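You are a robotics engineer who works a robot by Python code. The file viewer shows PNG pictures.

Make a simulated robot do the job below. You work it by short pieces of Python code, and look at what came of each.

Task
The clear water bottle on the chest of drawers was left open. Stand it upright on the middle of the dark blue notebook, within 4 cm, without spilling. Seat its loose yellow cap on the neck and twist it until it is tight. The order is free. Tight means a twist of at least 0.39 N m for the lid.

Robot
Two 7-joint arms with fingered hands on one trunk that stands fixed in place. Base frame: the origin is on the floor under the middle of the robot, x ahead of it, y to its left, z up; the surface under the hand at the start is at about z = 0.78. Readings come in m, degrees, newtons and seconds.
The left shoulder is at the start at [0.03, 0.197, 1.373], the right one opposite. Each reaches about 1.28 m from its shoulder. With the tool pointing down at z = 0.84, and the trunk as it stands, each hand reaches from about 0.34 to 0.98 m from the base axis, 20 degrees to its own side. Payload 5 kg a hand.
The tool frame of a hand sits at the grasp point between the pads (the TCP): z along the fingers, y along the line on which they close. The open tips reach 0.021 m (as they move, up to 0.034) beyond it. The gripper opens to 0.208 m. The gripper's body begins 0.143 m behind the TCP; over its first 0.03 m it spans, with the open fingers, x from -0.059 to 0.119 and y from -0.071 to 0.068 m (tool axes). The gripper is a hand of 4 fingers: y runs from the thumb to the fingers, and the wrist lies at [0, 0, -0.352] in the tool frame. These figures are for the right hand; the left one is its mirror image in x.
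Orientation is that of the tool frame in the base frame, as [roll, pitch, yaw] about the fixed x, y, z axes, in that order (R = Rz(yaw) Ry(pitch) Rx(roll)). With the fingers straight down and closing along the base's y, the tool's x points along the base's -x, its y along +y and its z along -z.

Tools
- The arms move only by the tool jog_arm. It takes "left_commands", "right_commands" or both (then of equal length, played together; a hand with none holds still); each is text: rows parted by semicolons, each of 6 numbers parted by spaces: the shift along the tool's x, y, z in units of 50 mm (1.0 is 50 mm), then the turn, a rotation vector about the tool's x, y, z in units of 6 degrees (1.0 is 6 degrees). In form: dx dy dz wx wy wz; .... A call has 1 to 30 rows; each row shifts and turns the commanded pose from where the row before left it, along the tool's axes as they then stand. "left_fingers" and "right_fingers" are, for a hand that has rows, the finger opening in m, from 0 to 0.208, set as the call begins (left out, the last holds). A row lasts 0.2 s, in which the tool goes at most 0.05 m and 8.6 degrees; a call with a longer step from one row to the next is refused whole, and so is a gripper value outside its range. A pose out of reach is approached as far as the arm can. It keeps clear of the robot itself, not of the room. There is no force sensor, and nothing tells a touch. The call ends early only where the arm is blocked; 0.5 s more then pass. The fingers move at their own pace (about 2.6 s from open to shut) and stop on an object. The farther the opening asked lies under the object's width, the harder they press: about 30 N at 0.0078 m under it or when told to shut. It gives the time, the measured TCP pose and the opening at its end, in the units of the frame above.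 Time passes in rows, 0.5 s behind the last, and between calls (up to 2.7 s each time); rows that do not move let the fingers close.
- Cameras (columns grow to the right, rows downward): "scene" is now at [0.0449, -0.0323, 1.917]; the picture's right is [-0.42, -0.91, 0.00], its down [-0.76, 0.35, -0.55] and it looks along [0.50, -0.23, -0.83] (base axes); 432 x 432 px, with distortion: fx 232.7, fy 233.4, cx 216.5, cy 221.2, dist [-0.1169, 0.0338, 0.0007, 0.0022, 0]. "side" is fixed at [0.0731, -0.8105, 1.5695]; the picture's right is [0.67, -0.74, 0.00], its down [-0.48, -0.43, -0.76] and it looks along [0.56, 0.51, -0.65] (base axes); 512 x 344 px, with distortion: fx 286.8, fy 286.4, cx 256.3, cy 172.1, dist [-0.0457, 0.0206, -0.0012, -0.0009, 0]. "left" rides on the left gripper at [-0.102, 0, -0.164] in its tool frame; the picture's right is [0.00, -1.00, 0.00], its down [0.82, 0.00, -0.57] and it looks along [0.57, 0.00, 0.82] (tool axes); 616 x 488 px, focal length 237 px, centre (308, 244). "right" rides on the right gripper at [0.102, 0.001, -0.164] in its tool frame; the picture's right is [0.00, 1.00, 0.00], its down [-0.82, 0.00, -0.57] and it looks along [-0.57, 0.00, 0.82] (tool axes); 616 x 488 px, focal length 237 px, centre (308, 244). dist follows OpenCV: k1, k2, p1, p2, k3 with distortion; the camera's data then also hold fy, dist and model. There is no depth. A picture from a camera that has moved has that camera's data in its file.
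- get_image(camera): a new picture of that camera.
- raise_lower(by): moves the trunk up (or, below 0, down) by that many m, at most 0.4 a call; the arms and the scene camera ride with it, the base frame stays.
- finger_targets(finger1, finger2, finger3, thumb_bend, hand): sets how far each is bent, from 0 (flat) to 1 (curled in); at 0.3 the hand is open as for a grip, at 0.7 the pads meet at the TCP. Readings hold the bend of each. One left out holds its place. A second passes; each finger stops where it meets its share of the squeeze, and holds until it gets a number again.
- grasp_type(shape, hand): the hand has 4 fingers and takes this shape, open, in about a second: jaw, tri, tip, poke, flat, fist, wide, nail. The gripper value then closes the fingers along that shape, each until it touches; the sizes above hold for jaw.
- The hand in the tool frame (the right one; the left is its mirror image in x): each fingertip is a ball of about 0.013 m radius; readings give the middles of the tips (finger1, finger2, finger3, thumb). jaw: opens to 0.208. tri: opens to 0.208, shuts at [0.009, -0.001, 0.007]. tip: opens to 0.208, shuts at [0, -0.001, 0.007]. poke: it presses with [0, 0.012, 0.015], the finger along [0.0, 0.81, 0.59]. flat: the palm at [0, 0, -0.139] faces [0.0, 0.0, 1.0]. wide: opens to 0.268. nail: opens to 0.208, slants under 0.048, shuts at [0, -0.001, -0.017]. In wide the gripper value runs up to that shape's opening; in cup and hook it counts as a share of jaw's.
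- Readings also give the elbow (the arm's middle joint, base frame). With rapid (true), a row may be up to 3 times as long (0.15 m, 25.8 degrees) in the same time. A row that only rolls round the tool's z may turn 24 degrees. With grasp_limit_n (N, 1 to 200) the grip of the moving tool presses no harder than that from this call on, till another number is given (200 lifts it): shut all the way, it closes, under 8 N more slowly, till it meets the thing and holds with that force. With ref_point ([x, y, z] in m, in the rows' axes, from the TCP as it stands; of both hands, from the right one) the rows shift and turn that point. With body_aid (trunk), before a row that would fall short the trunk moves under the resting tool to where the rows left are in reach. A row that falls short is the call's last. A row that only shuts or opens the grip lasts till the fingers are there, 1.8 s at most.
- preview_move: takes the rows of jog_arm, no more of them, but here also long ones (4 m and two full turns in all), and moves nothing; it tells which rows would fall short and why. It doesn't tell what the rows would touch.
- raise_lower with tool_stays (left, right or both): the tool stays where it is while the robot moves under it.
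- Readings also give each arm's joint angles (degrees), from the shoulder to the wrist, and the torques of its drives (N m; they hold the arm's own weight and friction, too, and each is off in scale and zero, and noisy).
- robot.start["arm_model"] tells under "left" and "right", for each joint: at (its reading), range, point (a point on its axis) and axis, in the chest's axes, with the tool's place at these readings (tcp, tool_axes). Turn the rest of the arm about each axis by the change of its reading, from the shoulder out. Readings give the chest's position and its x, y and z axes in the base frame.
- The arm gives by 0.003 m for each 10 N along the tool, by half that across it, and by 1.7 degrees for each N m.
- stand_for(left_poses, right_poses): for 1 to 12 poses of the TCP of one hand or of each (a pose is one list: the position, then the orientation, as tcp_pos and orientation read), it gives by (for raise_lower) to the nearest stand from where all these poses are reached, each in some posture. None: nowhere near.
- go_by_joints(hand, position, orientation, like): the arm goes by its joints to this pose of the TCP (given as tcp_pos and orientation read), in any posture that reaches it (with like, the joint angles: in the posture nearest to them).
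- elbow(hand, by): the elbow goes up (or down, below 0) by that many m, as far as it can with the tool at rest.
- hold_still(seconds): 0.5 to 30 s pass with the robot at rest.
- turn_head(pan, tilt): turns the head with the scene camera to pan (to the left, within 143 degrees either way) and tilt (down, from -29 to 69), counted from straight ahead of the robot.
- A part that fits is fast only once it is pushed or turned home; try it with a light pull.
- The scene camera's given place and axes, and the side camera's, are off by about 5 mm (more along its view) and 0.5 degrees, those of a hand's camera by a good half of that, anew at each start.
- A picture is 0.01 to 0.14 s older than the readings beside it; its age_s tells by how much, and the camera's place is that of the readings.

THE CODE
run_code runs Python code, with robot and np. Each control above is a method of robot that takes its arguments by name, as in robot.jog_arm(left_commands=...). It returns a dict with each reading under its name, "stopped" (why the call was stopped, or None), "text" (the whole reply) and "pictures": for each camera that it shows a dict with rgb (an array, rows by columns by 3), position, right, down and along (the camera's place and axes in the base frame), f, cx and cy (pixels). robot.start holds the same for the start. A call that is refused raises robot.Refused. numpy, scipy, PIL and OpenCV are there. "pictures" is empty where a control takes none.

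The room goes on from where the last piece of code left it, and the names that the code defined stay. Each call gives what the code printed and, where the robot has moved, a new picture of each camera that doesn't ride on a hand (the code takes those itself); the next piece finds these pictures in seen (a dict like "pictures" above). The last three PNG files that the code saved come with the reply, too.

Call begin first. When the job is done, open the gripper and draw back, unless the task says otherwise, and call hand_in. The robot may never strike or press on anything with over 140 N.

Request:
begin()

```text
The code runs in /workdir/runs/start0.
time_s: 0.0
left_tcp_pos: [0.7401, 0.129, 1.1728]
left_orientation: [179.9, -0.1, -180.0]
left_finger_gap: 0.2077
left_shape: jaw
left_bend: [0.3, 0.3, 0.3, 0.3]
left_fingertips: [[-0.0367, 0.1171, 0.0081], [0.0004, 0.1172, 0.0081], [0.0372, 0.1179, 0.0085], [-0.0001, -0.1202, 0.0061]]
left_joint angles: [-16.9, 38.8, -11.1, 87.6, -15.4, 57.8, 106.6]
left_joint torques: [-16.13, -60.06, 4.14, -19.9, -0.5, 0.2, 0.07]
left_elbow: [0.3492, 0.2332, 1.727]
right_tcp_pos: [0.7152, -0.4296, 1.2024]
right_orientation: [179.9, -0.1, 180.0]
right_finger_gap: 0.2077
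right_shape: jaw
right_bend: [0.3, 0.3, 0.3, 0.3]
right_fingertips: [[0.0374, 0.1161, 0.0092], [-0.0004, 0.1159, 0.009], [-0.0374, 0.1164, 0.0094], [-0.0003, -0.1198, 0.0059]]
right_joint angles: [17.2, 29.8, 6.5, 84.3, -25.5, 64.0, -90.8]
right_joint torques: [-15.9, -44.19, 9.36, -13.57, 0.29, 0.85, -0.27]
right_elbow: [0.2931, -0.4025, 1.716]
trunk travel left (down, up): [-0.225, 0.265]
chest position: [0.0064, -0.0019, 1.3711]
chest axes: [[1.0, 0.0, -0.0043], [0.0, 1.0, 0.001], [0.0043, -0.001, 1.0]]
head pan, tilt: [-24.6, 56.1]
at 0 s; pictures: scene, side
```

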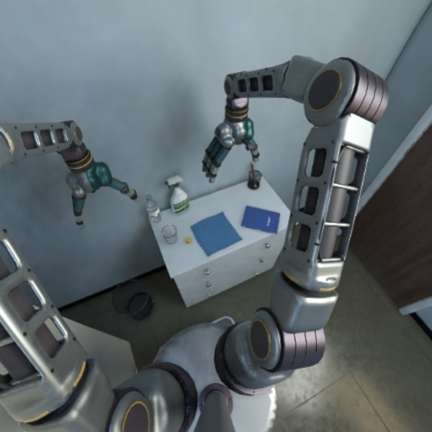

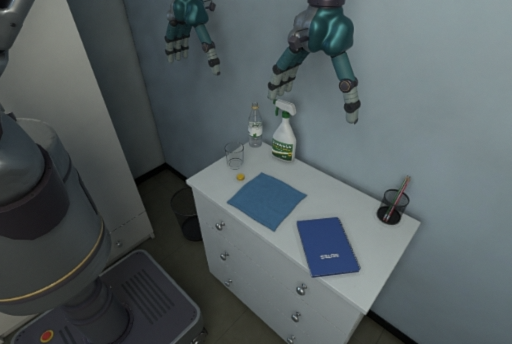

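```python
from PIL import Image
import cv2, json
print(robot.start.keys())
print(robot.start['arm_model'])
def save(p,name,scale=1,crop=None):
    im=Image.fromarray(np.asarray(p['rgb']).astype(np.uint8))
    if crop: im=im.crop(crop)
    if scale!=1: im=im.resize((int(im.width*scale),int(im.height*scale)),Image.LANCZOS)
    im.save(name)
def pic(c):
    r=robot.get_image(camera=c)
    return r['pictures'][c]
P0={c:pic(c) for c in ['left','right','scene','side']}
for c in P0: print(c,{k:v for k,v in P0[c].items() if k!='rgb'})
save(P0['left'],'l.png',2); save(P0['right'],'r.png',2); save(P0['side'],'s.png',4,(170,80,440,320))
```

```text
dict_keys(['stopped', 'text', 'time_s', 'left_tcp_pos', 'left_orientation', 'left_finger_gap', 'left_shape', 'left_bend', 'left_fingertips', 'left_joint angles', 'left_joint torques', 'left_elbow', 'right_tcp_pos', 'right_orientation', 'right_finger_gap', 'right_shape', 'right_bend', 'right_fingertips', 'right_joint angles', 'right_joint torques', 'right_elbow', 'trunk travel left (down, up)', 'chest position', 'chest axes', 'head pan, tilt', 'pictures', 'arm_model'])
{'left': {'at': [-16.87, 38.76, -11.05, 87.57, -15.38, 57.82, 106.65], 'range': [[-129.0, 129.0], [-84.0, 118.0], [-147.0, 147.0], [2.0, 147.0], [-164.0, 164.0], [-115.0, 115.0], [-172.0, 172.0]], 'point': [[0.0248, 0.1371, -0.1655], [0.024, 0.1983, 0.0016], [0.1095, 0.2123, 0.1161], [0.3431, 0.2343, 0.3589], [0.4825, 0.2046, 0.3199], [0.7272, 0.1316, 0.162], [0.7277, 0.1315, 0.092]], 'axis': [[-0.0041, 0.3438, 0.939], [0.2916, 0.8986, -0.3278], [-0.5957, -0.0976, -0.7973], [0.1427, 0.964, -0.2245], [-0.815, 0.2431, 0.526], [0.2865, 0.9581, 0.001], [-0.0078, 0.0013, 1.0]], 'slides': [False, False, False, False, False, False, False], 'tcp': [0.7299, 0.1311, -0.1902], 'tool_axes':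 [[-1.0, 0.0, -0.0078], [0.0, 1.0, -0.0013], [0.0078, -0.0013, -1.0]]}, 'right': {'at': [17.18, 29.8, 6.45, 84.26, -25.52, 64.01, -90.82], 'range': [[-129.0, 129.0], [-84.0, 118.0], [-147.0, 147.0], [2.0, 147.0], [-164.0, 164.0], [-115.0, 115.0], [-172.0, 172.0]], 'point': [[0.0248, -0.1346, -0.1652], [0.024, -0.1955, 0.002], [0.0917, -0.2579, 0.1122], [0.2866, -0.4021, 0.3471], [0.4306, -0.4227, 0.3213], [0.7015, -0.4267, 0.1918], [0.702, -0.4268, 0.1218]], 'axis': [[0.0041, 0.342, -0.9397], [0.2939, 0.8978, 0.328], [0.4714, -0.4346, 0.7674], [0.1986, 0.9001, 0.3878], [0.9021, -0.0132, -0.4314], [0.0141, 0.9999, -0.001], [0.0077, -0.0011, -1.0]], 'slides': [False, False, False, False, False, False, False], 'tcp': [0.7042, -0.4271, -0.1604], 'tool_axes': [[-1.0, -0.0002, -0.0077], [-0.0002, 1.0, -0.0011], [0.0077, -0.0011, -1.0]]}}
left {'position': array([0.8424, 0.1284, 1.3382]), 'right': array([ 0.005, -1.   , -0.   ]), 'down': array([-0.8203, -0.0041,  0.5719]), 'along': array([-0.5719, -0.0029, -0.8203]), 'f': 236.8, 'cx': 308.0, 'cy': 244.0, 'age_s': 0.048}
right {'position': array([ 0.6125, -0.4295,  1.3678]), 'right': array([3.8e-03, 1.0e+00, 5.0e-04]), 'down': array([ 0.8204, -0.0034,  0.5719]), 'along': array([ 0.5719, -0.0018, -0.8204]), 'f': 236.8, 'cx': 308.0, 'cy': 244.0, 'age_s': 0.031}
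scene {'position': array([ 0.0449, -0.0323,  1.917 ]), 'right': array([-4.170e-01, -9.089e-01,  9.000e-04]), 'down': array([-0.7569,  0.3467, -0.5539]), 'along': array([ 0.5032, -0.2317, -0.8326]), 'f': 232.7, 'cx': 216.5, 'cy': 221.2, 'fy': 233.4, 'dist': array([-0.1169,  0.0338,  0.0007,  0.0022,  0.    ]), 'model': 'radial', 'age_s': 0.044}
side {'position': array([ 0.0731, -0.8105,  1.5695]), 'right': array([ 0.6715, -0.741 ,  0.    ]), 'down': array([-0.4794, -0.4344, -0.7625]), 'along': array([ 0.565 ,  0.5121, -0.6469]), 'f': 286.8, 'cx': 256.3, 'cy': 172.1, 'fy': 286.4, 'dist': array([-0.0457,  0.0206, -0.0012, -0.0009,  0.    ]), 'model': 'radial', 'age_s': 0.099}
at 0 s; pictures: l.png, r.png, s.png
```

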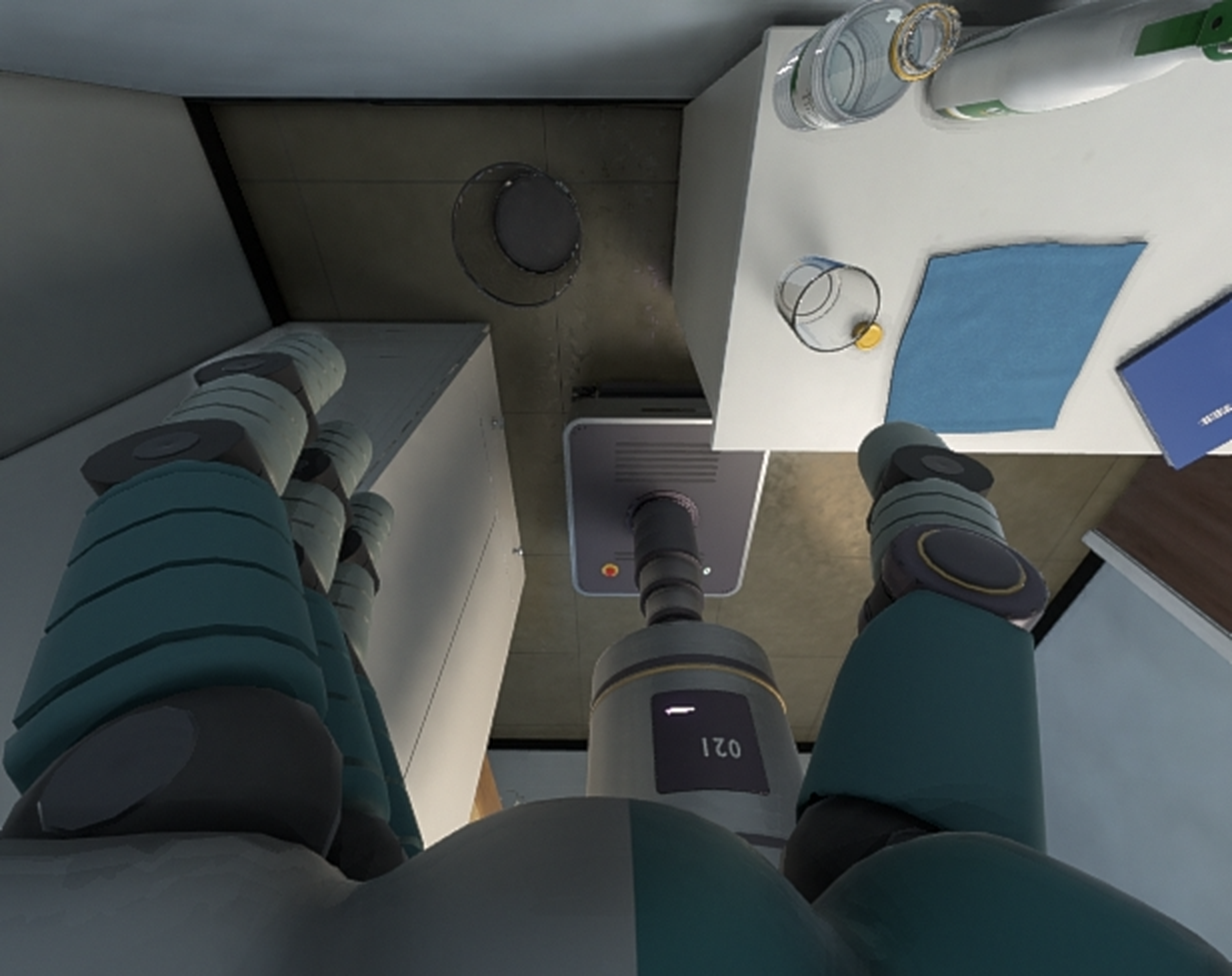

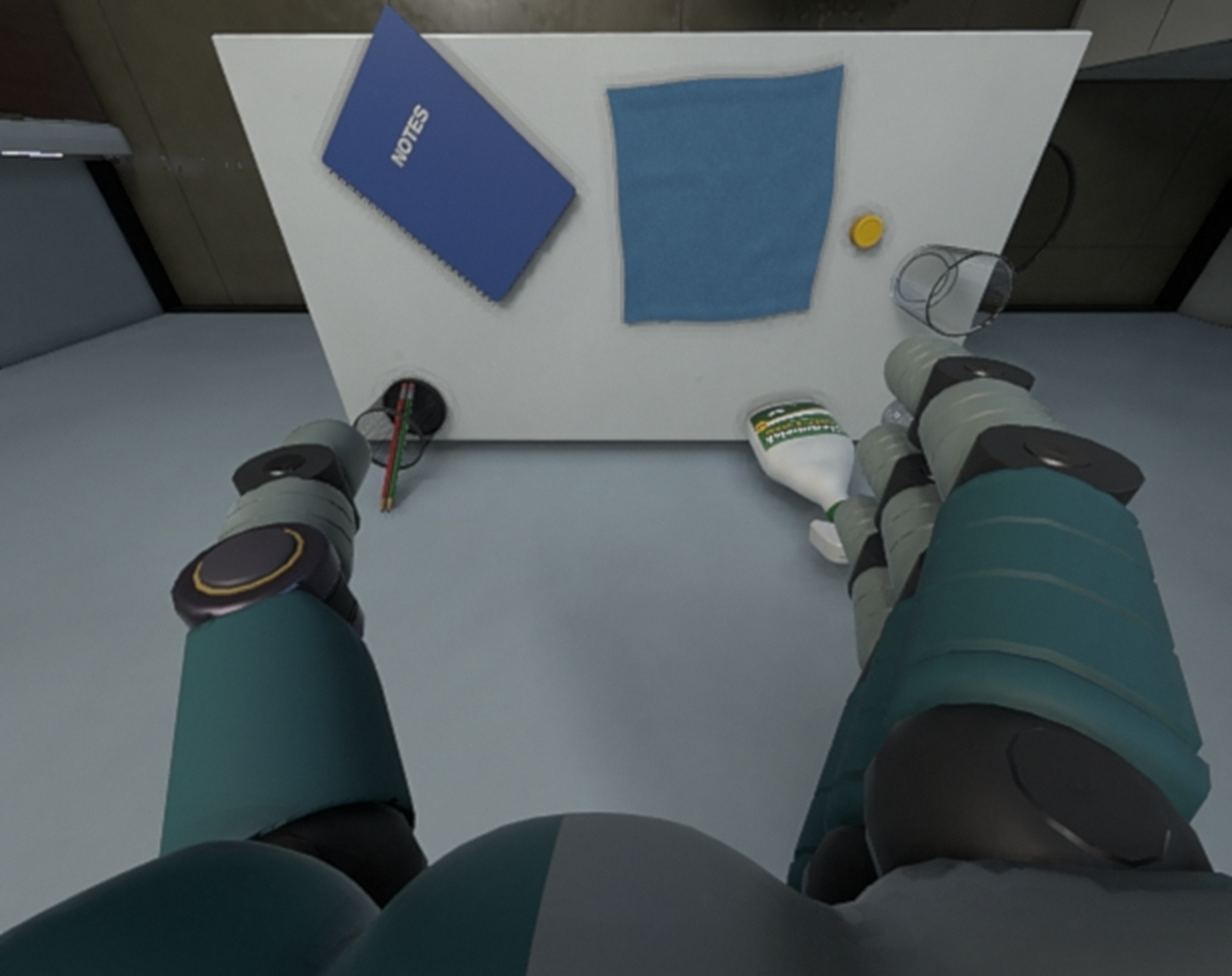

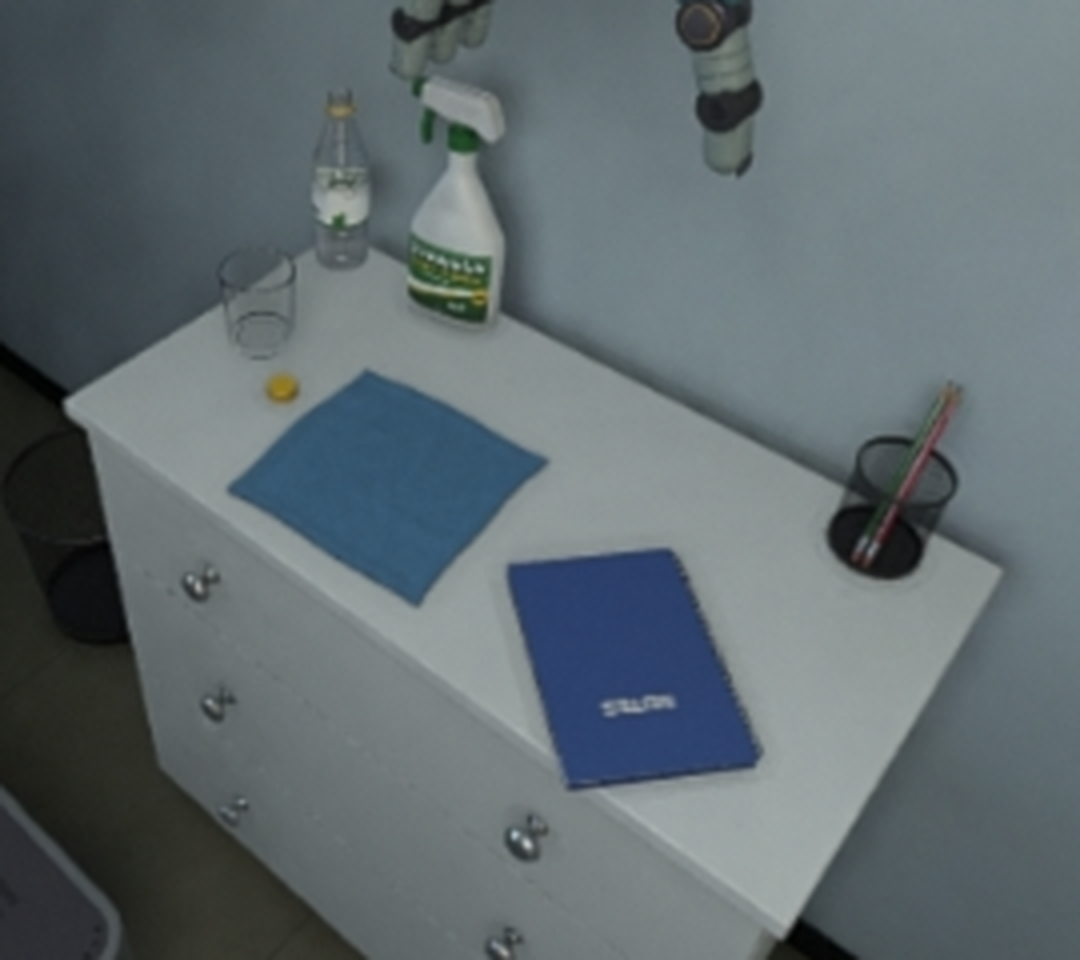

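```python
from scipy.spatial.transform import Rotation as Rot
np.set_printoptions(precision=4,suppress=True)
def ray(p,u,v):
    fy=p.get('fy',p['f'])
    if 'dist' in p and p['dist'] is not None:
        K=np.array([[p['f'],0,p['cx']],[0,fy,p['cy']],[0,0,1]])
        x,y=cv2.undistortPoints(np.array([[[u,v]]],float),K,np.array(p['dist'],float))[0,0]
    else:
        x=(u-p['cx'])/p['f']; y=(v-p['cy'])/fy
    d=np.array(p['along'])+x*np.array(p['right'])+y*np.array(p['down'])
    return np.array(p['position']),d/np.linalg.norm(d)
def onz(p,u,v,z):
    o,d=ray(p,u,v); return o+d*(z-o[2])/d[2]
def tri(*obs):
    A=np.zeros((3,3));b=np.zeros(3);R=[]
    for p,u,v in obs:
        o,d=ray(p,u,v);M=np.eye(3)-np.outer(d,d);A+=M;b+=M@o;R.append((o,M))
    X=np.linalg.solve(A,b)
    return X,np.array([np.linalg.norm(M@(X-o)) for o,M in R])
def proj(p,X):
    X=np.array(X,float)-np.array(p['position'])
    z=X@np.array(p['along']);x=X@np.array(p['right'])/z;y=X@np.array(p['down'])/z
    if 'dist' in p and p['dist'] is not None:
        k1,k2,p1,p2,k3=p['dist'];r2=x*x+y*y;g=1+k1*r2+k2*r2*r2+k3*r2**3
        x,y=x*g+2*p1*x*y+p2*(r2+2*x*x), y*g+p1*(r2+2*y*y)+2*p2*x*y
    return np.stack([p['cx']+p['f']*x,p['cy']+p.get('fy',p['f'])*y],-1)
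L,R_,S=P0['left'],P0['right'],P0['side']
def sl(u,v): return (L,u/2,v/2)
def sr(u,v): return (R_,u/2,v/2)
def ss(u,v): return (S,170+u/4,80+v/4)
print('cap',tri(sl(869,335),sr(868,230),ss(282,385)))
print('front-left corner',tri(sl(712,449),sr(1091,32),ss(66,402)))
print('front-right corner',tri(sr(214,36),ss(787,932)))
print('back-right',tri(ss(1003,571),sr(358,441)), onz(*ss(1003,571),0.78))
print('back-left',onz(*sl(768,28),0.78))
print('nb1',tri(sl(1117,368),sr(577,191),ss(509,566)))
print('nb2',tri(sl(1177,468),sr(388,4),ss(568,786)))
print('nb3',tri(sr(323,160),ss(762,760)))
print('nb4',tri(sr(499,301),ss(672,549)))
print('bottle top',tri(sl(928,38),ss(340,93)))
print('bottle base',onz(*ss(342,256),0.78),onz(*sl(812,95),0.78))
print('glass rim',tri(sl(836,306),sr(970,292),ss(257,268)))
print('glass base',tri(sl(808,289),sr(922,276),ss(261,335)))
print('spray base',onz(*ss(410,305),0.78),onz(*ss(492,328),0.78),onz(*sr(750,412),0.78),onz(*sr(830,408),0.78))
print('spray nozzle',tri(ss(418,85),sl(1225,40)))
print('pen cup',tri(ss(875,541),sr(414,406)), 'pencils',tri(ss(952,385),sr(386,511)))
```

```text
cap (array([ 0.68  , -0.1634,  0.7964]), array([0.0033, 0.0042, 0.0072]))
front-left corner (array([ 0.5239, -0.0055,  0.7846]), array([0.0039, 0.0036, 0.0073]))
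front-right corner (array([ 0.5228, -0.8032,  0.7742]), array([0.0061, 0.0061]))
back-right (array([ 0.9494, -0.8054,  0.7727]), array([0.006, 0.006])) [ 0.949  -0.8085  0.78  ]
back-left [ 0.9343 -0.0014  0.78  ]
nb1 (array([ 0.6428, -0.4742,  0.7925]), array([0.0044, 0.0053, 0.0093]))
nb2 (array([ 0.504 , -0.6318,  0.7957]), array([0.0025, 0.0067, 0.0068]))
nb3 (array([ 0.6179, -0.7291,  0.7918]), array([0.0079, 0.0079]))
nb4 (array([ 0.7537, -0.572 ,  0.7941]), array([0.0084, 0.0084]))
bottle top (array([ 0.9017, -0.0424,  0.9958]), array([0.0079, 0.0079]))
bottle base [ 0.9152 -0.0421  0.78  ] [ 0.8902 -0.0498  0.78  ]
glass rim (array([ 0.7289, -0.0823,  0.8757]), array([0.0032, 0.0068, 0.008 ]))
glass base (array([ 0.7275, -0.0847,  0.7906]), array([0.0033, 0.0042, 0.007 ]))
spray base [ 0.895  -0.1652  0.78  ] [ 0.9236 -0.2598  0.78  ] [ 0.8969 -0.248   0.78  ] [ 0.8914 -0.1406  0.78  ]
spray nozzle (array([ 0.8938, -0.156 ,  1.0448]), array([0.0077, 0.0077]))
pen cup (array([ 0.8882, -0.7049,  0.789 ]), array([0.0073, 0.0073])) pencils (array([ 0.955 , -0.7033,  0.9306]), array([0.0056, 0.0056]))
at 0 s; pictures: none, as the robot has not moved
```

```python
print('wardrobe',onz(*sl(488,325),0),onz(*sl(280,322),0),onz(*sl(525,580),0))
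print('wall floor',onz(*sl(220,104),0),onz(*sl(680,103),0),onz(*sr(180,305),0),onz(*sr(1150,305),0))
print('cap',tri(sl(869,335),sr(868,230)))
print('front-left corner',tri(sl(712,449),sr(1091,32)))
print('nb1',tri(sl(1117,368),sr(577,191)))
print('nb2',tri(sl(1177,468),sr(388,4)))
print('glass rim',tri(sl(836,306),sr(970,292)))
state={'r':robot.start}
def upd(r):
    state['r']=r
    if r.get('stopped'): print('STOPPED:',r['stopped'])
    return r
def pose(h):
    r=state['r']; return np.array(r[h+'_tcp_pos']),Rot.from_euler('xyz',r[h+'_orientation'],degrees=True)
def show(h):
    r=state['r']; print(h,'t',r['time_s'],'pos',r[h+'_tcp_pos'],'ori',r[h+'_orientation'],'gap',r[h+'_finger_gap'],'q',r[h+'_joint angles'],'tau',r[h+'_joint torques'],'elbow',r[h+'_elbow'],'chest z',r['chest position'][2])
def rows_between(p0,R0,p1,R1,step=0.03,astep=6,n=None,smooth=False):
    rv=(R0.inv()*R1).as_rotvec()
    k=1.5 if smooth else 1
    if n is None: n=max(1,int(np.ceil(k*max(np.linalg.norm(p1-p0)/step,np.degrees(np.linalg.norm(rv))/astep))))
    s=np.linspace(0,1,n+1)
    if smooth: s=3*s**2-2*s**3
    rows=[]
    for i in range(n):
        Ri=R0*Rot.from_rotvec(rv*s[i]); ds=s[i+1]-s[i]
        rows.append(np.r_[Ri.inv().apply((p1-p0)*ds)/0.05,np.degrees(rv*ds)/6])
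    return rows
def txt(rows): return '; '.join(' '.join('%.5f'%x for x in r) for r in rows)
def play(h,rows,fingers=None,**kw):
    for i in range(0,len(rows),30):
        a={h+'_commands':txt(rows[i:i+30])}
        if fingers is not None and i==0: a[h+'_fingers']=fingers
        r=upd(robot.jog_arm(**a,**kw))
        if r.get('stopped'): break
    return r
def move(h,p=None,R=None,fingers=None,step=0.03,astep=6,smooth=False,**kw):
    p0,R0=pose(h)
    p=p0 if p is None else np.array(p,float); R=R0 if R is None else R
    return play(h,rows_between(p0,R0,p,R,step,astep,smooth=smooth),fingers,**kw)
def preview(h,wps):
    p0,R0=pose(h);rows=[]
    for p,R in wps:
        rows+=rows_between(p0,R0,np.array(p,float),R,n=3);p0,R0=np.array(p,float),R
    r=robot.preview_move(**{h+'_commands':txt(rows)});print(r['text'])
def Rside(psi,pitch):
    # tool z heading psi, pitched down by pitch; y horizontal to the left
    return Rot.from_euler('z',psi,degrees=True)*Rot.from_euler('y',90+pitch,degrees=True)
print(Rside(0,90).as_matrix(),Rside(-30,10).as_matrix())
preview('left',[([0.70,0.10,1.05],Rside(-20,25))])
```

```text
wardrobe [0.4596 0.482  0.    ] [0.4649 1.0566 0.    ] [-0.5392  0.484   0.    ]
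wall floor [0.9352 1.0003 0.    ] [ 0.942  -0.0119  0.    ] [ 0.9426 -1.6388 -0.    ] [0.9531 1.0516 0.    ]
cap (array([ 0.6774, -0.1607,  0.7955]), array([0.0007, 0.0007]))
front-left corner (array([ 0.5214, -0.0025,  0.7851]), array([0., 0.]))
nb1 (array([ 0.6402, -0.4694,  0.7938]), array([0.0001, 0.0001]))
nb2 (array([ 0.5056, -0.6222,  0.8041]), array([0.0008, 0.0008]))
glass rim (array([ 0.7256, -0.0797,  0.8714]), array([0.0028, 0.0028]))
[[-1.  0.  0.]
 [ 0.  1.  0.]
 [-0.  0. -1.]] [[-0.1504  0.5     0.8529]
 [ 0.0868  0.866  -0.4924]
 [-0.9848  0.     -0.1736]]
every row is in reach
left fingertips at the last pose, as now bent (base frame): [[0.76, 0.203, 1.082], [0.746, 0.208, 1.048], [0.731, 0.213, 1.015], [0.663, -0.014, 1.049]]
at 0 s; pictures: scene, side
```

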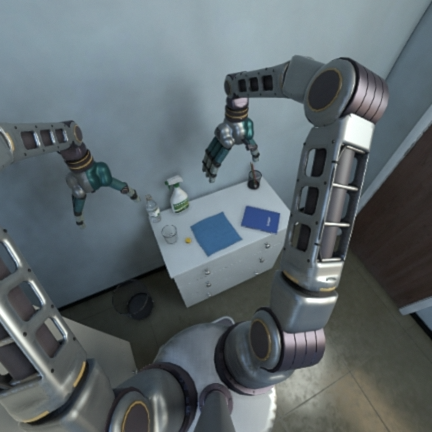

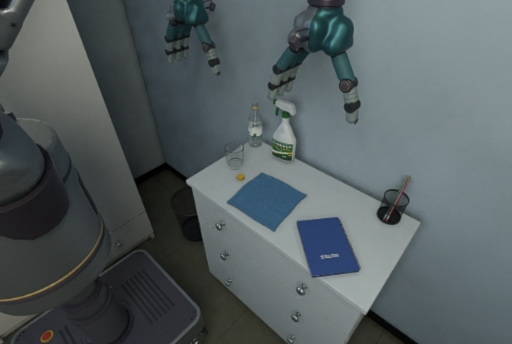

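```python
def safe_move(h,p,R,chunk=4,step=0.03,astep=6,fingers=None,ymax=0.38,verbose=True,**kw):
    p0,R0=pose(h)
    rows=rows_between(p0,R0,np.array(p,float),R,step,astep)
    for i in range(0,len(rows),chunk):
        r=play(h,rows[i:i+chunk],fingers if i==0 else None,**kw)
        if verbose: print(r[h+'_tcp_pos'],r[h+'_elbow'],r[h+'_joint angles'])
        if r.get('stopped'): return False
        if r['left_elbow'][1]>ymax: print('elbow near wardrobe'); return False
    return True
safe_move('left',[0.72,0.06,1.06],Rside(-20,35))
show('left')
P1=pic('left'); save(P1,'l.png',2)
```

```text
[0.7299, 0.1013, 1.1294] [0.2958, 0.235, 1.7737] [-23.3, 31.4, -17.7, 113.6, -26.2, 18.4, 112.1]
[0.7226, 0.0757, 1.0843] [0.3135, 0.1175, 1.7522] [-39.9, 43.0, -41.6, 131.5, -25.7, -31.1, 111.3]
[0.719, 0.0625, 1.0632] [0.3677, 0.0822, 1.6979] [-36.7, 52.4, -40.8, 135.7, -20.0, -55.8, 104.1]
left t 5.0 pos [0.719, 0.0625, 1.0632] ori [179.9, 55.2, 159.9] gap 0.2077 q [-36.7, 52.4, -40.8, 135.7, -20.0, -55.8, 104.1] tau [-11.66, -47.96, -3.52, -7.98, 0.19, -5.77, -0.14] elbow [0.3677, 0.0822, 1.6979] chest z 1.3716
at 5 s; pictures: scene, side, l.png
```

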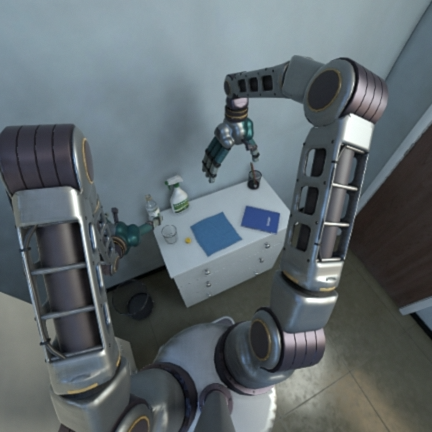

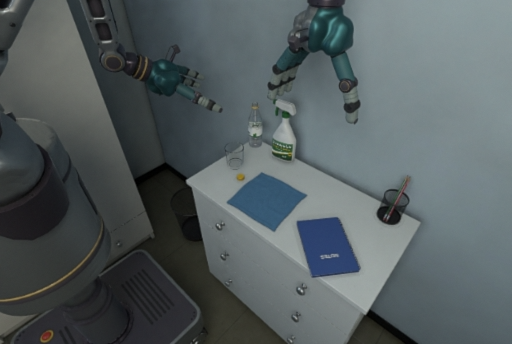

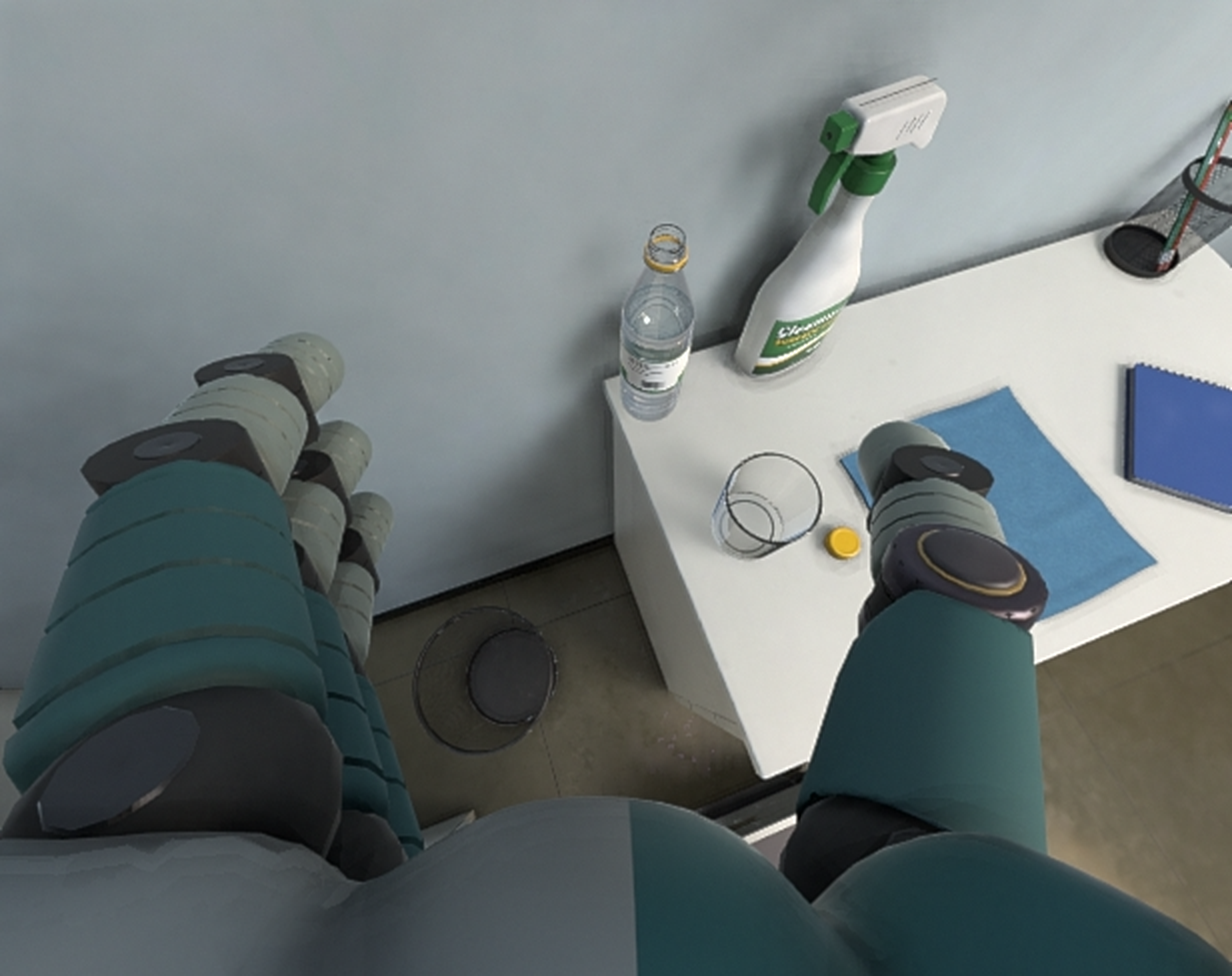

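```python
safe_move('left',[0.75,0.05,0.97],Rside(-25,10),fingers=0.11)
show('left'); print(state['r']['left_fingertips'],state['r']['left_bend'])
P2=pic('left'); save(P2,'l.png',2)
save(P1,'l1.png',5,(280,20,500,300))
```

```text
[0.7424, 0.0499, 0.9878] [0.4753, 0.0835, 1.5075] [-22.2, 74.9, -34.0, 126.5, -16.2, -92.1, 99.2]
[0.7484, 0.0475, 0.9681] [0.491, 0.0917, 1.4602] [-18.6, 80.0, -32.3, 121.9, -15.9, -98.4, 97.6]
left t 7.5 pos [0.7484, 0.0475, 0.9681] ori [-178.8, 79.9, 156.4] gap 0.1083 q [-18.6, 80.0, -32.3, 121.9, -15.9, -98.4, 97.6] tau [-15.66, -57.99, -3.01, -2.01, 0.18, -7.17, -0.04] elbow [0.491, 0.0917, 1.4602] chest z 1.3691
[[-0.0371, 0.0674, 0.0078], [0.0007, 0.0661, 0.0081], [0.0371, 0.0671, 0.0077], [0.0002, -0.0705, 0.006]] [0.49, 0.49, 0.49, 0.49]
at 8 s; pictures: scene, side, l.png, l1.png
```

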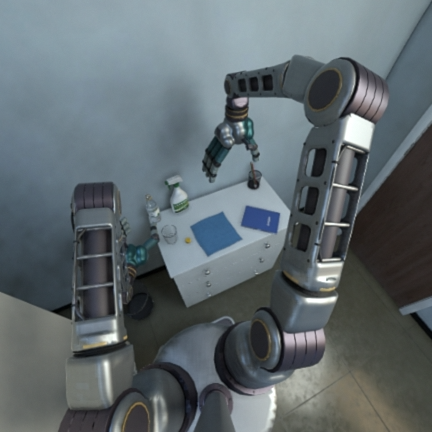

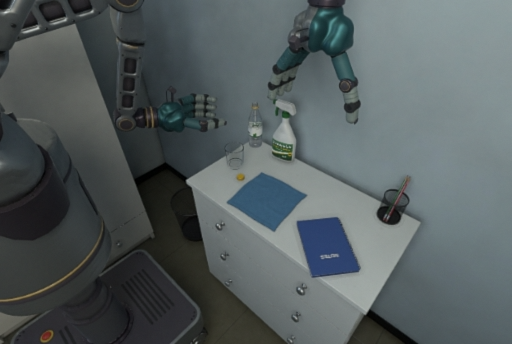

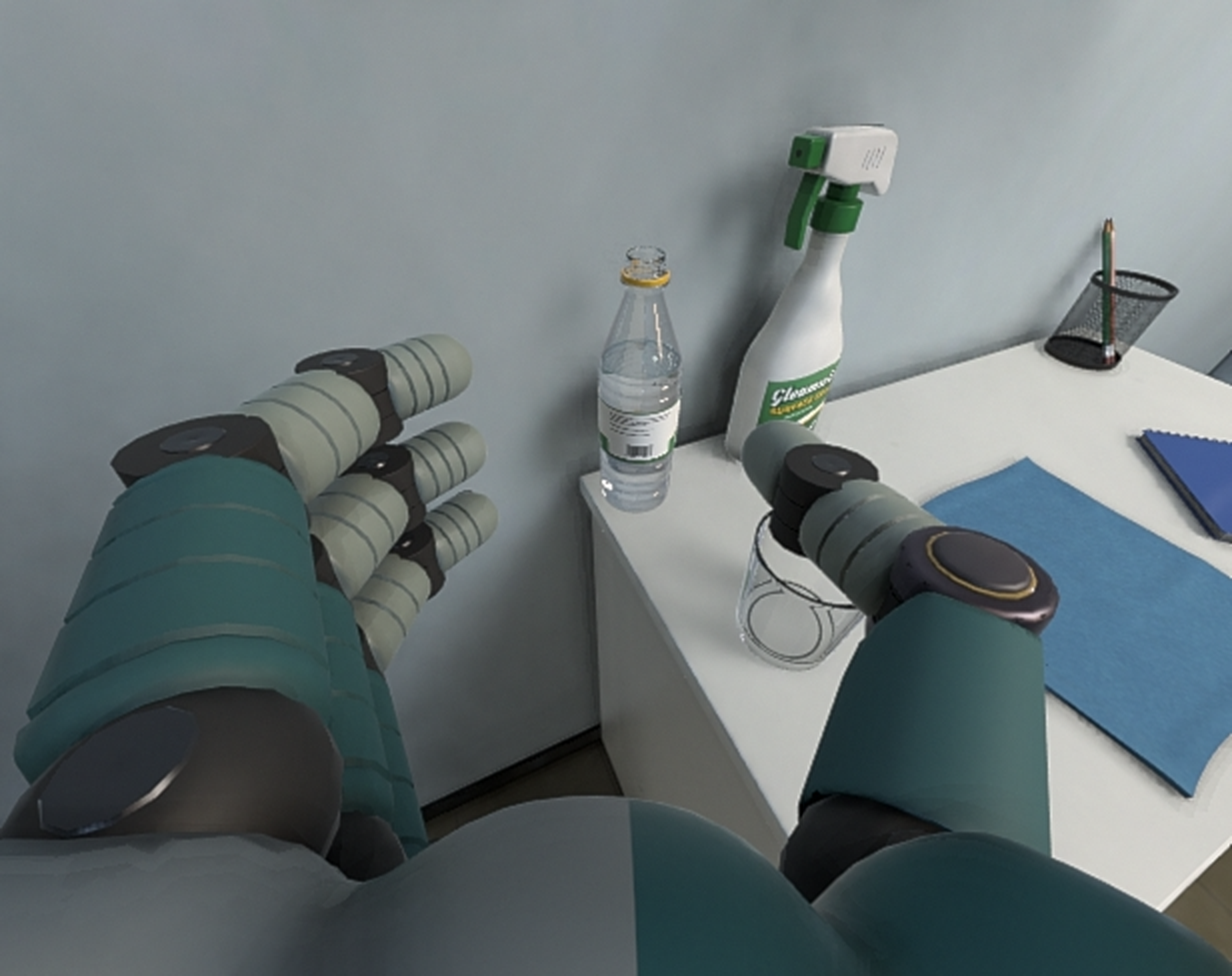

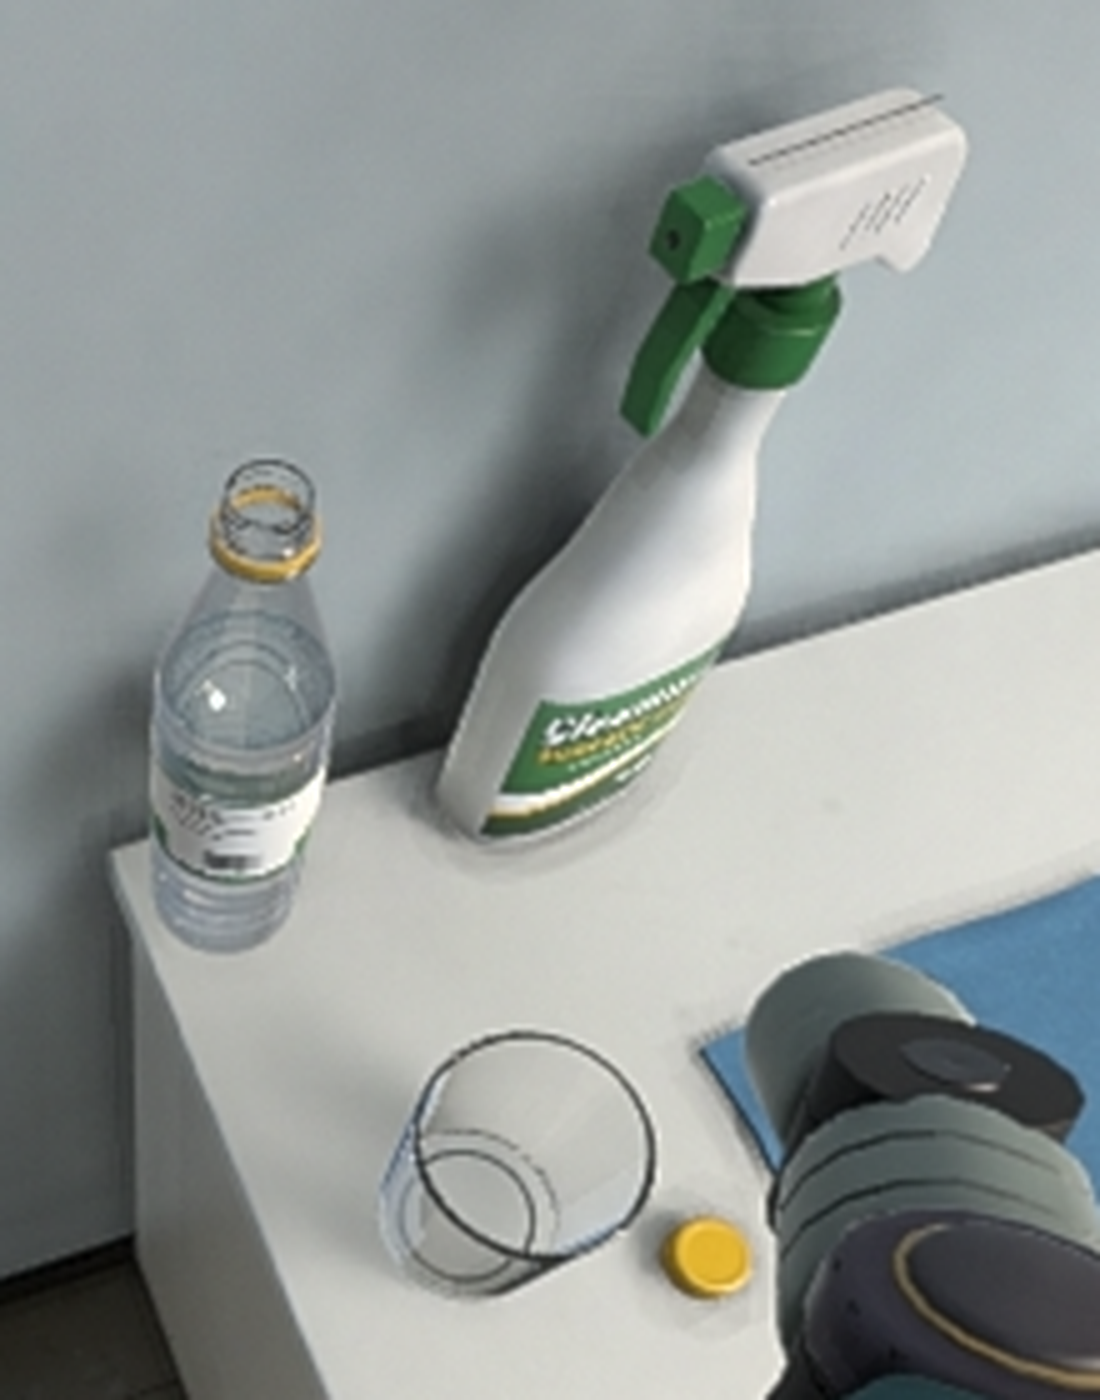

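```python
def s1(u,v): return (P1,u/2,v/2)
def s1z(u,v): return (P1,280+u/5,20+v/5)
def s2(u,v): return (P2,u/2,v/2)
print('mouth',tri(sl(929,36),s1z(269,494),s2(646,254)))
print('ring',tri(sl(922,44),s1z(266,536),s2(646,275)))
print('back-left corner',tri(sl(768,28),s1z(110,852),s2(580,477)))
print('front-left corner',tri(sl(712,449),s1(762,778),sr(1091,32)))
print('cap',tri(sl(869,335),sr(868,230),s1z(711,1252)))
print('glass rim',tri(sl(836,306),s1z(535,1146)))
print('nozzle',tri(s1z(673,240),s2(797,153)))
print('trigger tip',tri(s1z(640,428),s2(792,247)))
print('nb corner',tri(s1(1135,364),s2(1143,431),sr(499,301)))
print('nb corner',tri(s1(1132,476),sl(1117,368),sr(577,191)))
for z in (0.785,):
  print('spray', onz(*s1z(440,800),z),onz(*s1z(485,843),z),onz(*s2(727,450),z))
def overlay(p,circles,name,scale=4,crop=None,pts=()):
    im=np.asarray(p['rgb']).astype(np.uint8)
    x0,y0,x1,y1=crop or (0,0,im.shape[1],im.shape[0])
    im=cv2.resize(im[y0:y1,x0:x1],None,fx=scale,fy=scale,interpolation=cv2.INTER_CUBIC)
    t=np.linspace(0,2*np.pi,48)
    for c,r in circles:
        X=np.array(c)+r*np.stack([np.cos(t),np.sin(t),0*t],1)
        uv=(proj(p,X)-[x0,y0])*scale
        for q in uv: cv2.circle(im,(int(round(q[0])),int(round(q[1]))),1,(255,0,0),-1)
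    for X in pts:
        q=(proj(p,X)-[x0,y0])*scale
        cv2.drawMarker(im,(int(q[0]),int(q[1])),(255,0,255),cv2.MARKER_CROSS,12,1)
    Image.fromarray(im).save(name)
b=tri(sl(929,36),s1z(269,494),s2(646,254))[0]
C=[(b,0.013)]+[([b[0],b[1],z],0.03) for z in (0.785,0.83,0.87,0.91)]
overlay(P2,C,'a.png',6,(270,110,400,280))
overlay(P1,C+[([0.727,-0.08,0.875],0.038)],'b.png',5,(280,90,450,300))
```

```text
mouth (array([ 0.8967, -0.0406,  0.9907]), array([0.001 , 0.0002, 0.0009]))
ring (array([ 0.8954, -0.0416,  0.9782]), array([0.0011, 0.0011, 0.0001]))
back-left corner (array([ 0.9343, -0.0017,  0.7788]), array([0.0002, 0.0006, 0.0004]))
front-left corner (array([ 0.5202, -0.0001,  0.7825]), array([0.0029, 0.0032, 0.0009]))
cap (array([ 0.6768, -0.1599,  0.7934]), array([0.0021, 0.0004, 0.002 ]))
glass rim (array([ 0.725 , -0.0856,  0.8576]), array([0.0012, 0.0012]))
nozzle (array([ 0.8951, -0.1445,  1.0372]), array([0.0005, 0.0005]))
trigger tip (array([ 0.8946, -0.1599,  0.9803]), array([0.0008, 0.0008]))
nb corner (array([ 0.7457, -0.5659,  0.7917]), array([0.0016, 0.0016, 0.0027]))
nb corner (array([ 0.6386, -0.4698,  0.7924]), array([0.003 , 0.0013, 0.0018]))
spray [ 0.9048 -0.1513  0.785 ] [ 0.8771 -0.1606  0.785 ] [ 0.9043 -0.1505  0.785 ]
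at 8 s; pictures: a.png, b.png
```

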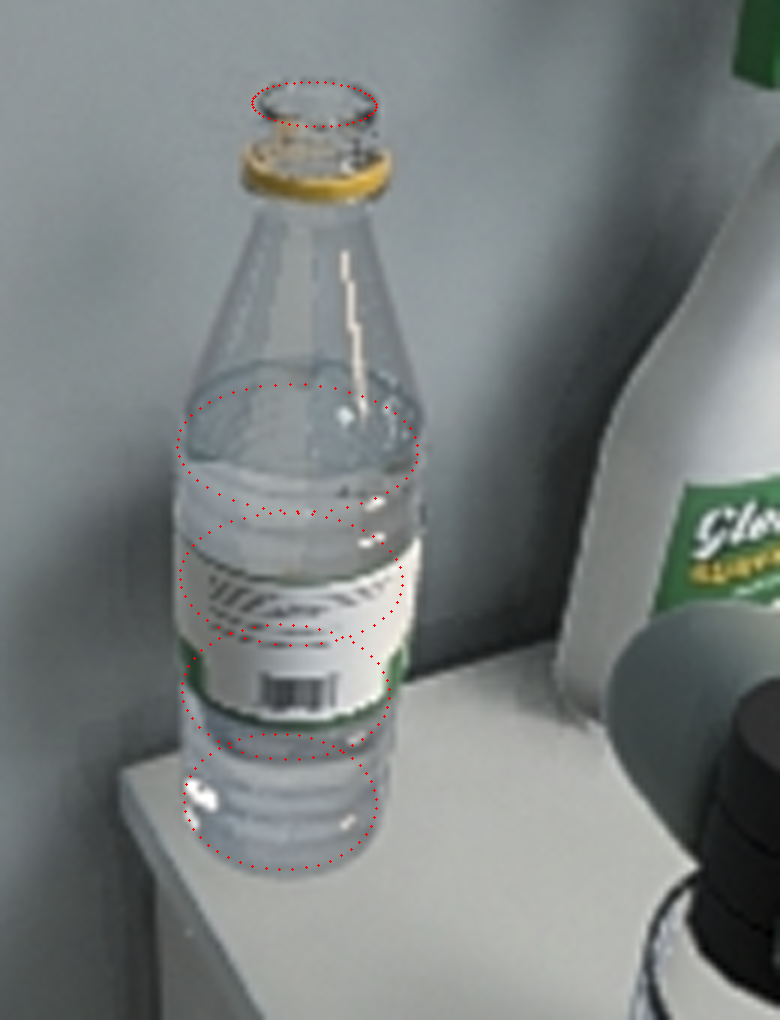

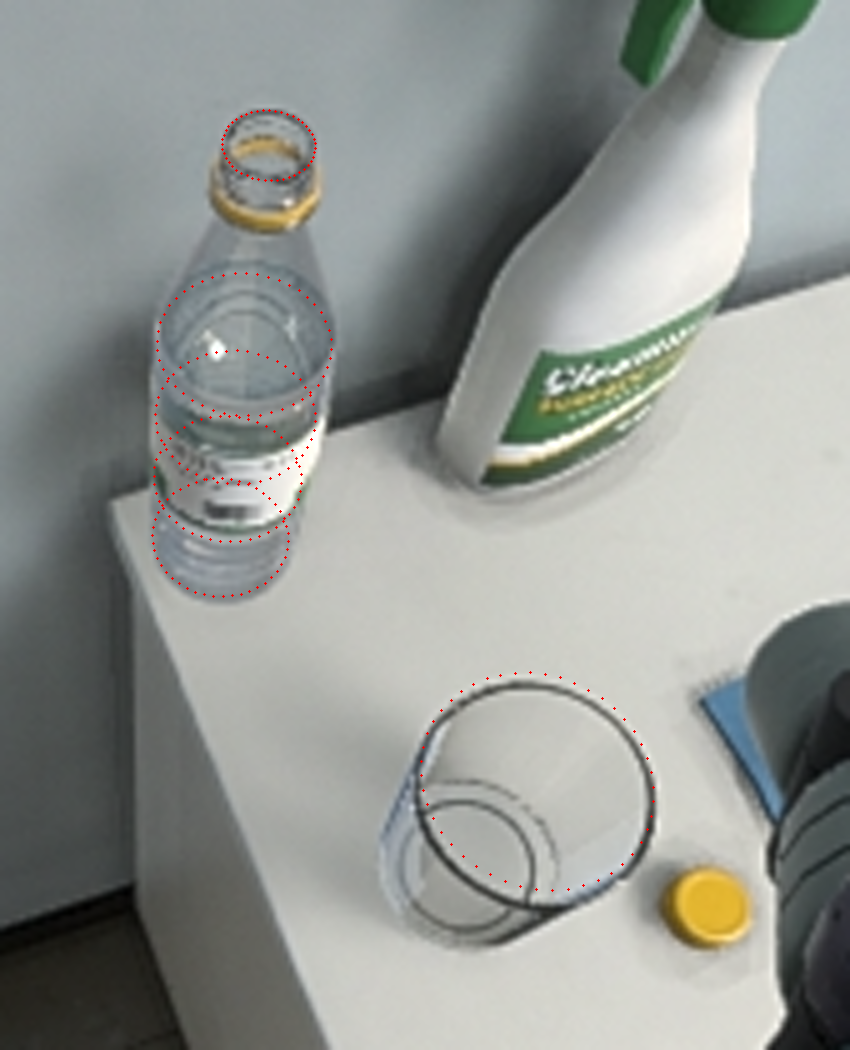

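```python
B0=np.array([0.8945,-0.0415])
Rg=Rside(-20,25); zg=Rg.apply([0,0,1])
G=np.array([B0[0],B0[1],0.876])-0.007*zg
NB=np.mean([[0.6395,-0.4696],[0.7457,-0.5659],[0.505,-0.622],[0.611,-0.7185]],0); print(NB)
preview('left',[(G-0.1*zg,Rg),(G,Rg),(G+[-0.02,0,0.14],Rg),([0.72,-0.1,1.02],Rside(-35,25)),([NB[0],NB[1],0.95],Rside(-60,25)),([NB[0],NB[1],0.888],Rside(-60,25)),([NB[0],NB[1],0.88],Rside(-60,0))])
safe_move('left',G-0.09*zg,Rg,fingers=0.09,step=0.02,astep=4)
show('left')
P3=pic('left'); save(P3,'l.png',2)
save(pic('side'),'s.png',5,(150,70,330,210))
```

```text
[ 0.6253 -0.594 ]
every row is in reach
left fingertips at the last pose, as now bent (base frame): [[0.687, -0.567, 0.917], [0.687, -0.567, 0.88], [0.687, -0.567, 0.843], [0.567, -0.633, 0.88]]
[0.7938, 0.0103, 0.932] [0.4712, 0.0571, 1.4927] [-23.7, 77.8, -29.8, 117.0, -9.8, -79.0, 99.1]
[0.8137, -0.0122, 0.9172] [0.4666, 0.0422, 1.5058] [-26.2, 76.6, -28.9, 113.7, -7.3, -68.2, 99.4]
left t 9.7 pos [0.8137, -0.0122, 0.9172] ori [-180.0, 65.0, 159.7] gap 0.0895 q [-26.2, 76.6, -28.9, 113.7, -7.3, -68.2, 99.4] tau [-15.84, -62.82, -3.11, -6.68, 0.25, -6.86, -0.18] elbow [0.4666, 0.0422, 1.5058] chest z 1.3706
at 10 s; pictures: scene, side, l.png, s.png
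```

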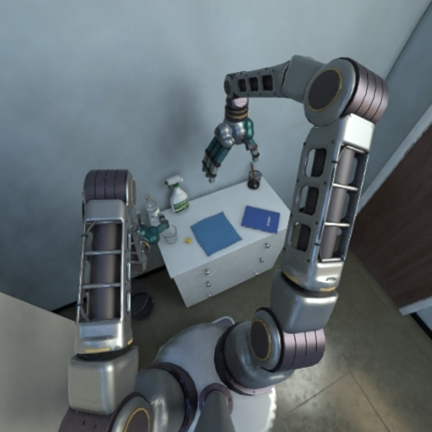

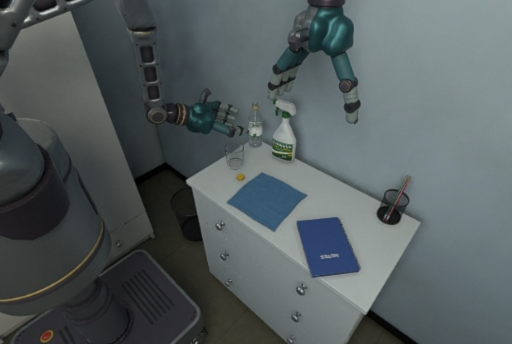

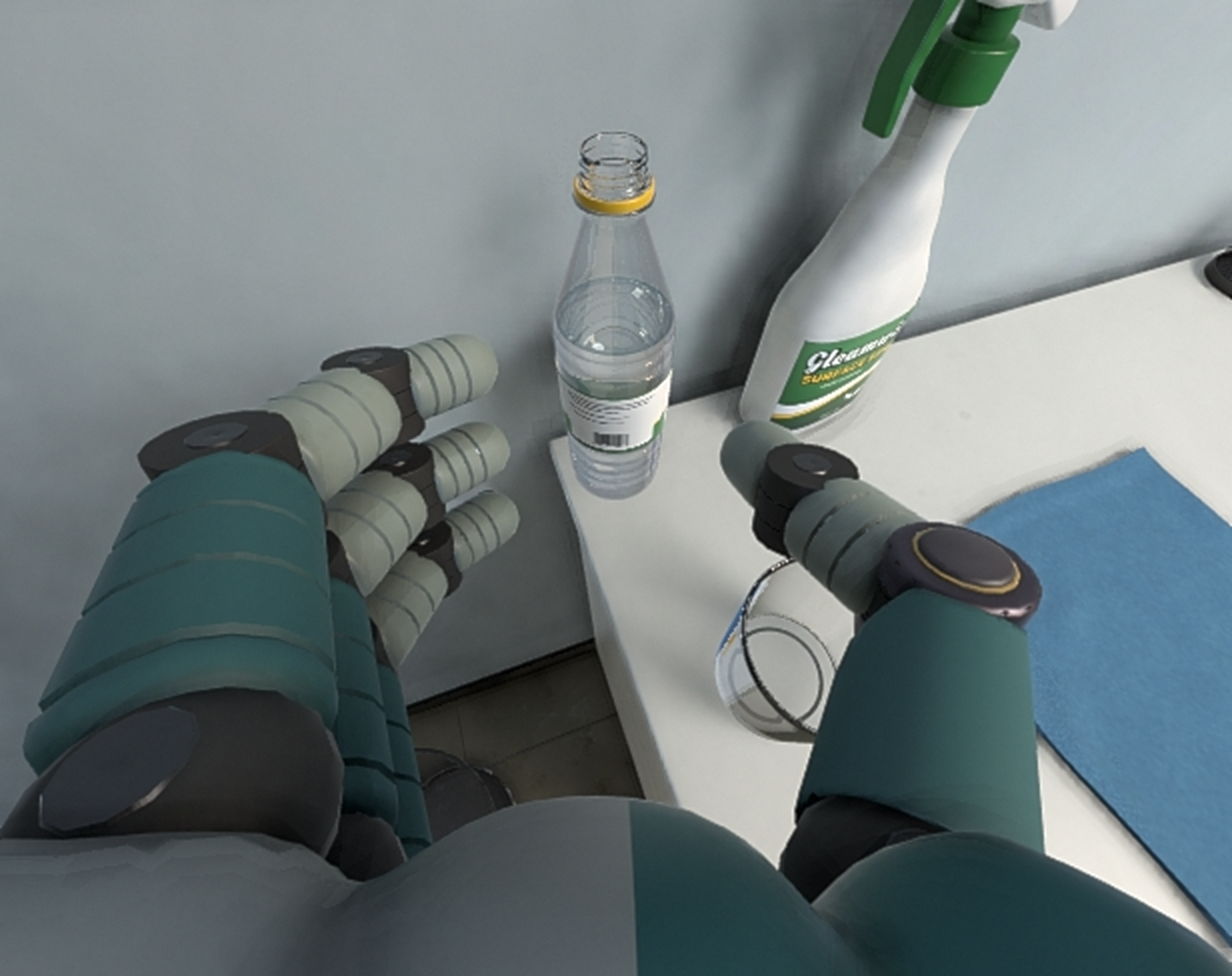

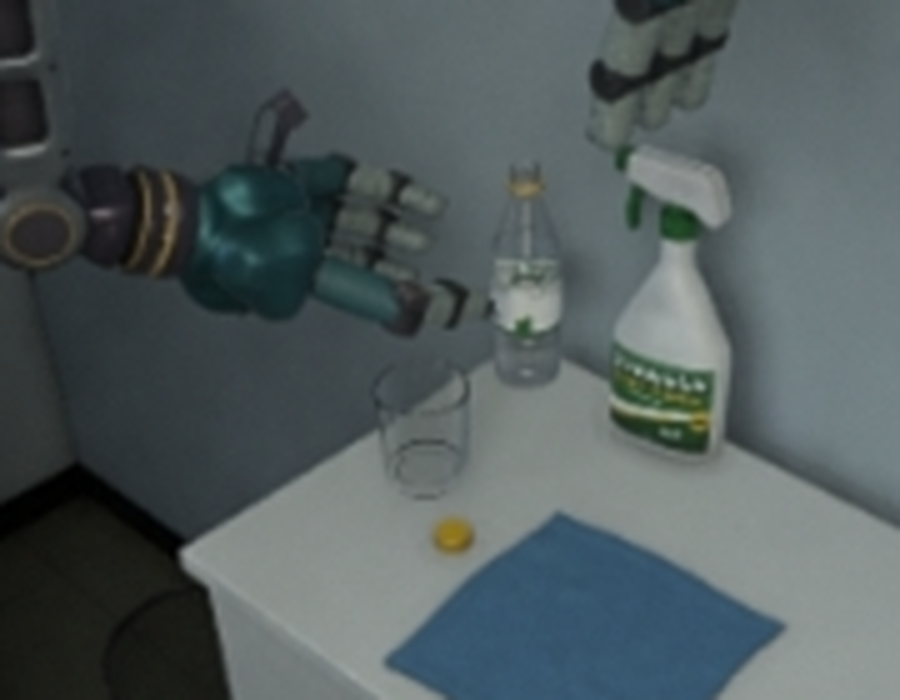

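```python
def s3(u,v): return (P3,u/2,v/2)
print('mouth',tri(sl(929,36),s1z(269,494),s2(646,254),s3(614,149)))
G=np.array([B0[0],B0[1],0.878])-0.007*zg
move('left',G-0.03*zg,Rg,step=0.012)
show('left')
P4=pic('left'); save(P4,'l.png',2)
save(pic('side'),'s.png',5,(150,70,330,210))
```

```text
mouth (array([ 0.8967, -0.0407,  0.9908]), array([0.0012, 0.0001, 0.0008, 0.0004]))
left t 11.8 pos [0.8638, -0.0291, 0.8931] ori [179.8, 65.1, 160.0] gap 0.0895 q [-24.7, 80.1, -27.8, 104.3, -6.4, -62.5, 99.5] tau [-16.56, -65.52, -2.1, -9.28, 0.13, -6.63, -0.09] elbow [0.4742, 0.0457, 1.4779] chest z 1.3726
at 12 s; pictures: scene, side, l.png, s.png
```

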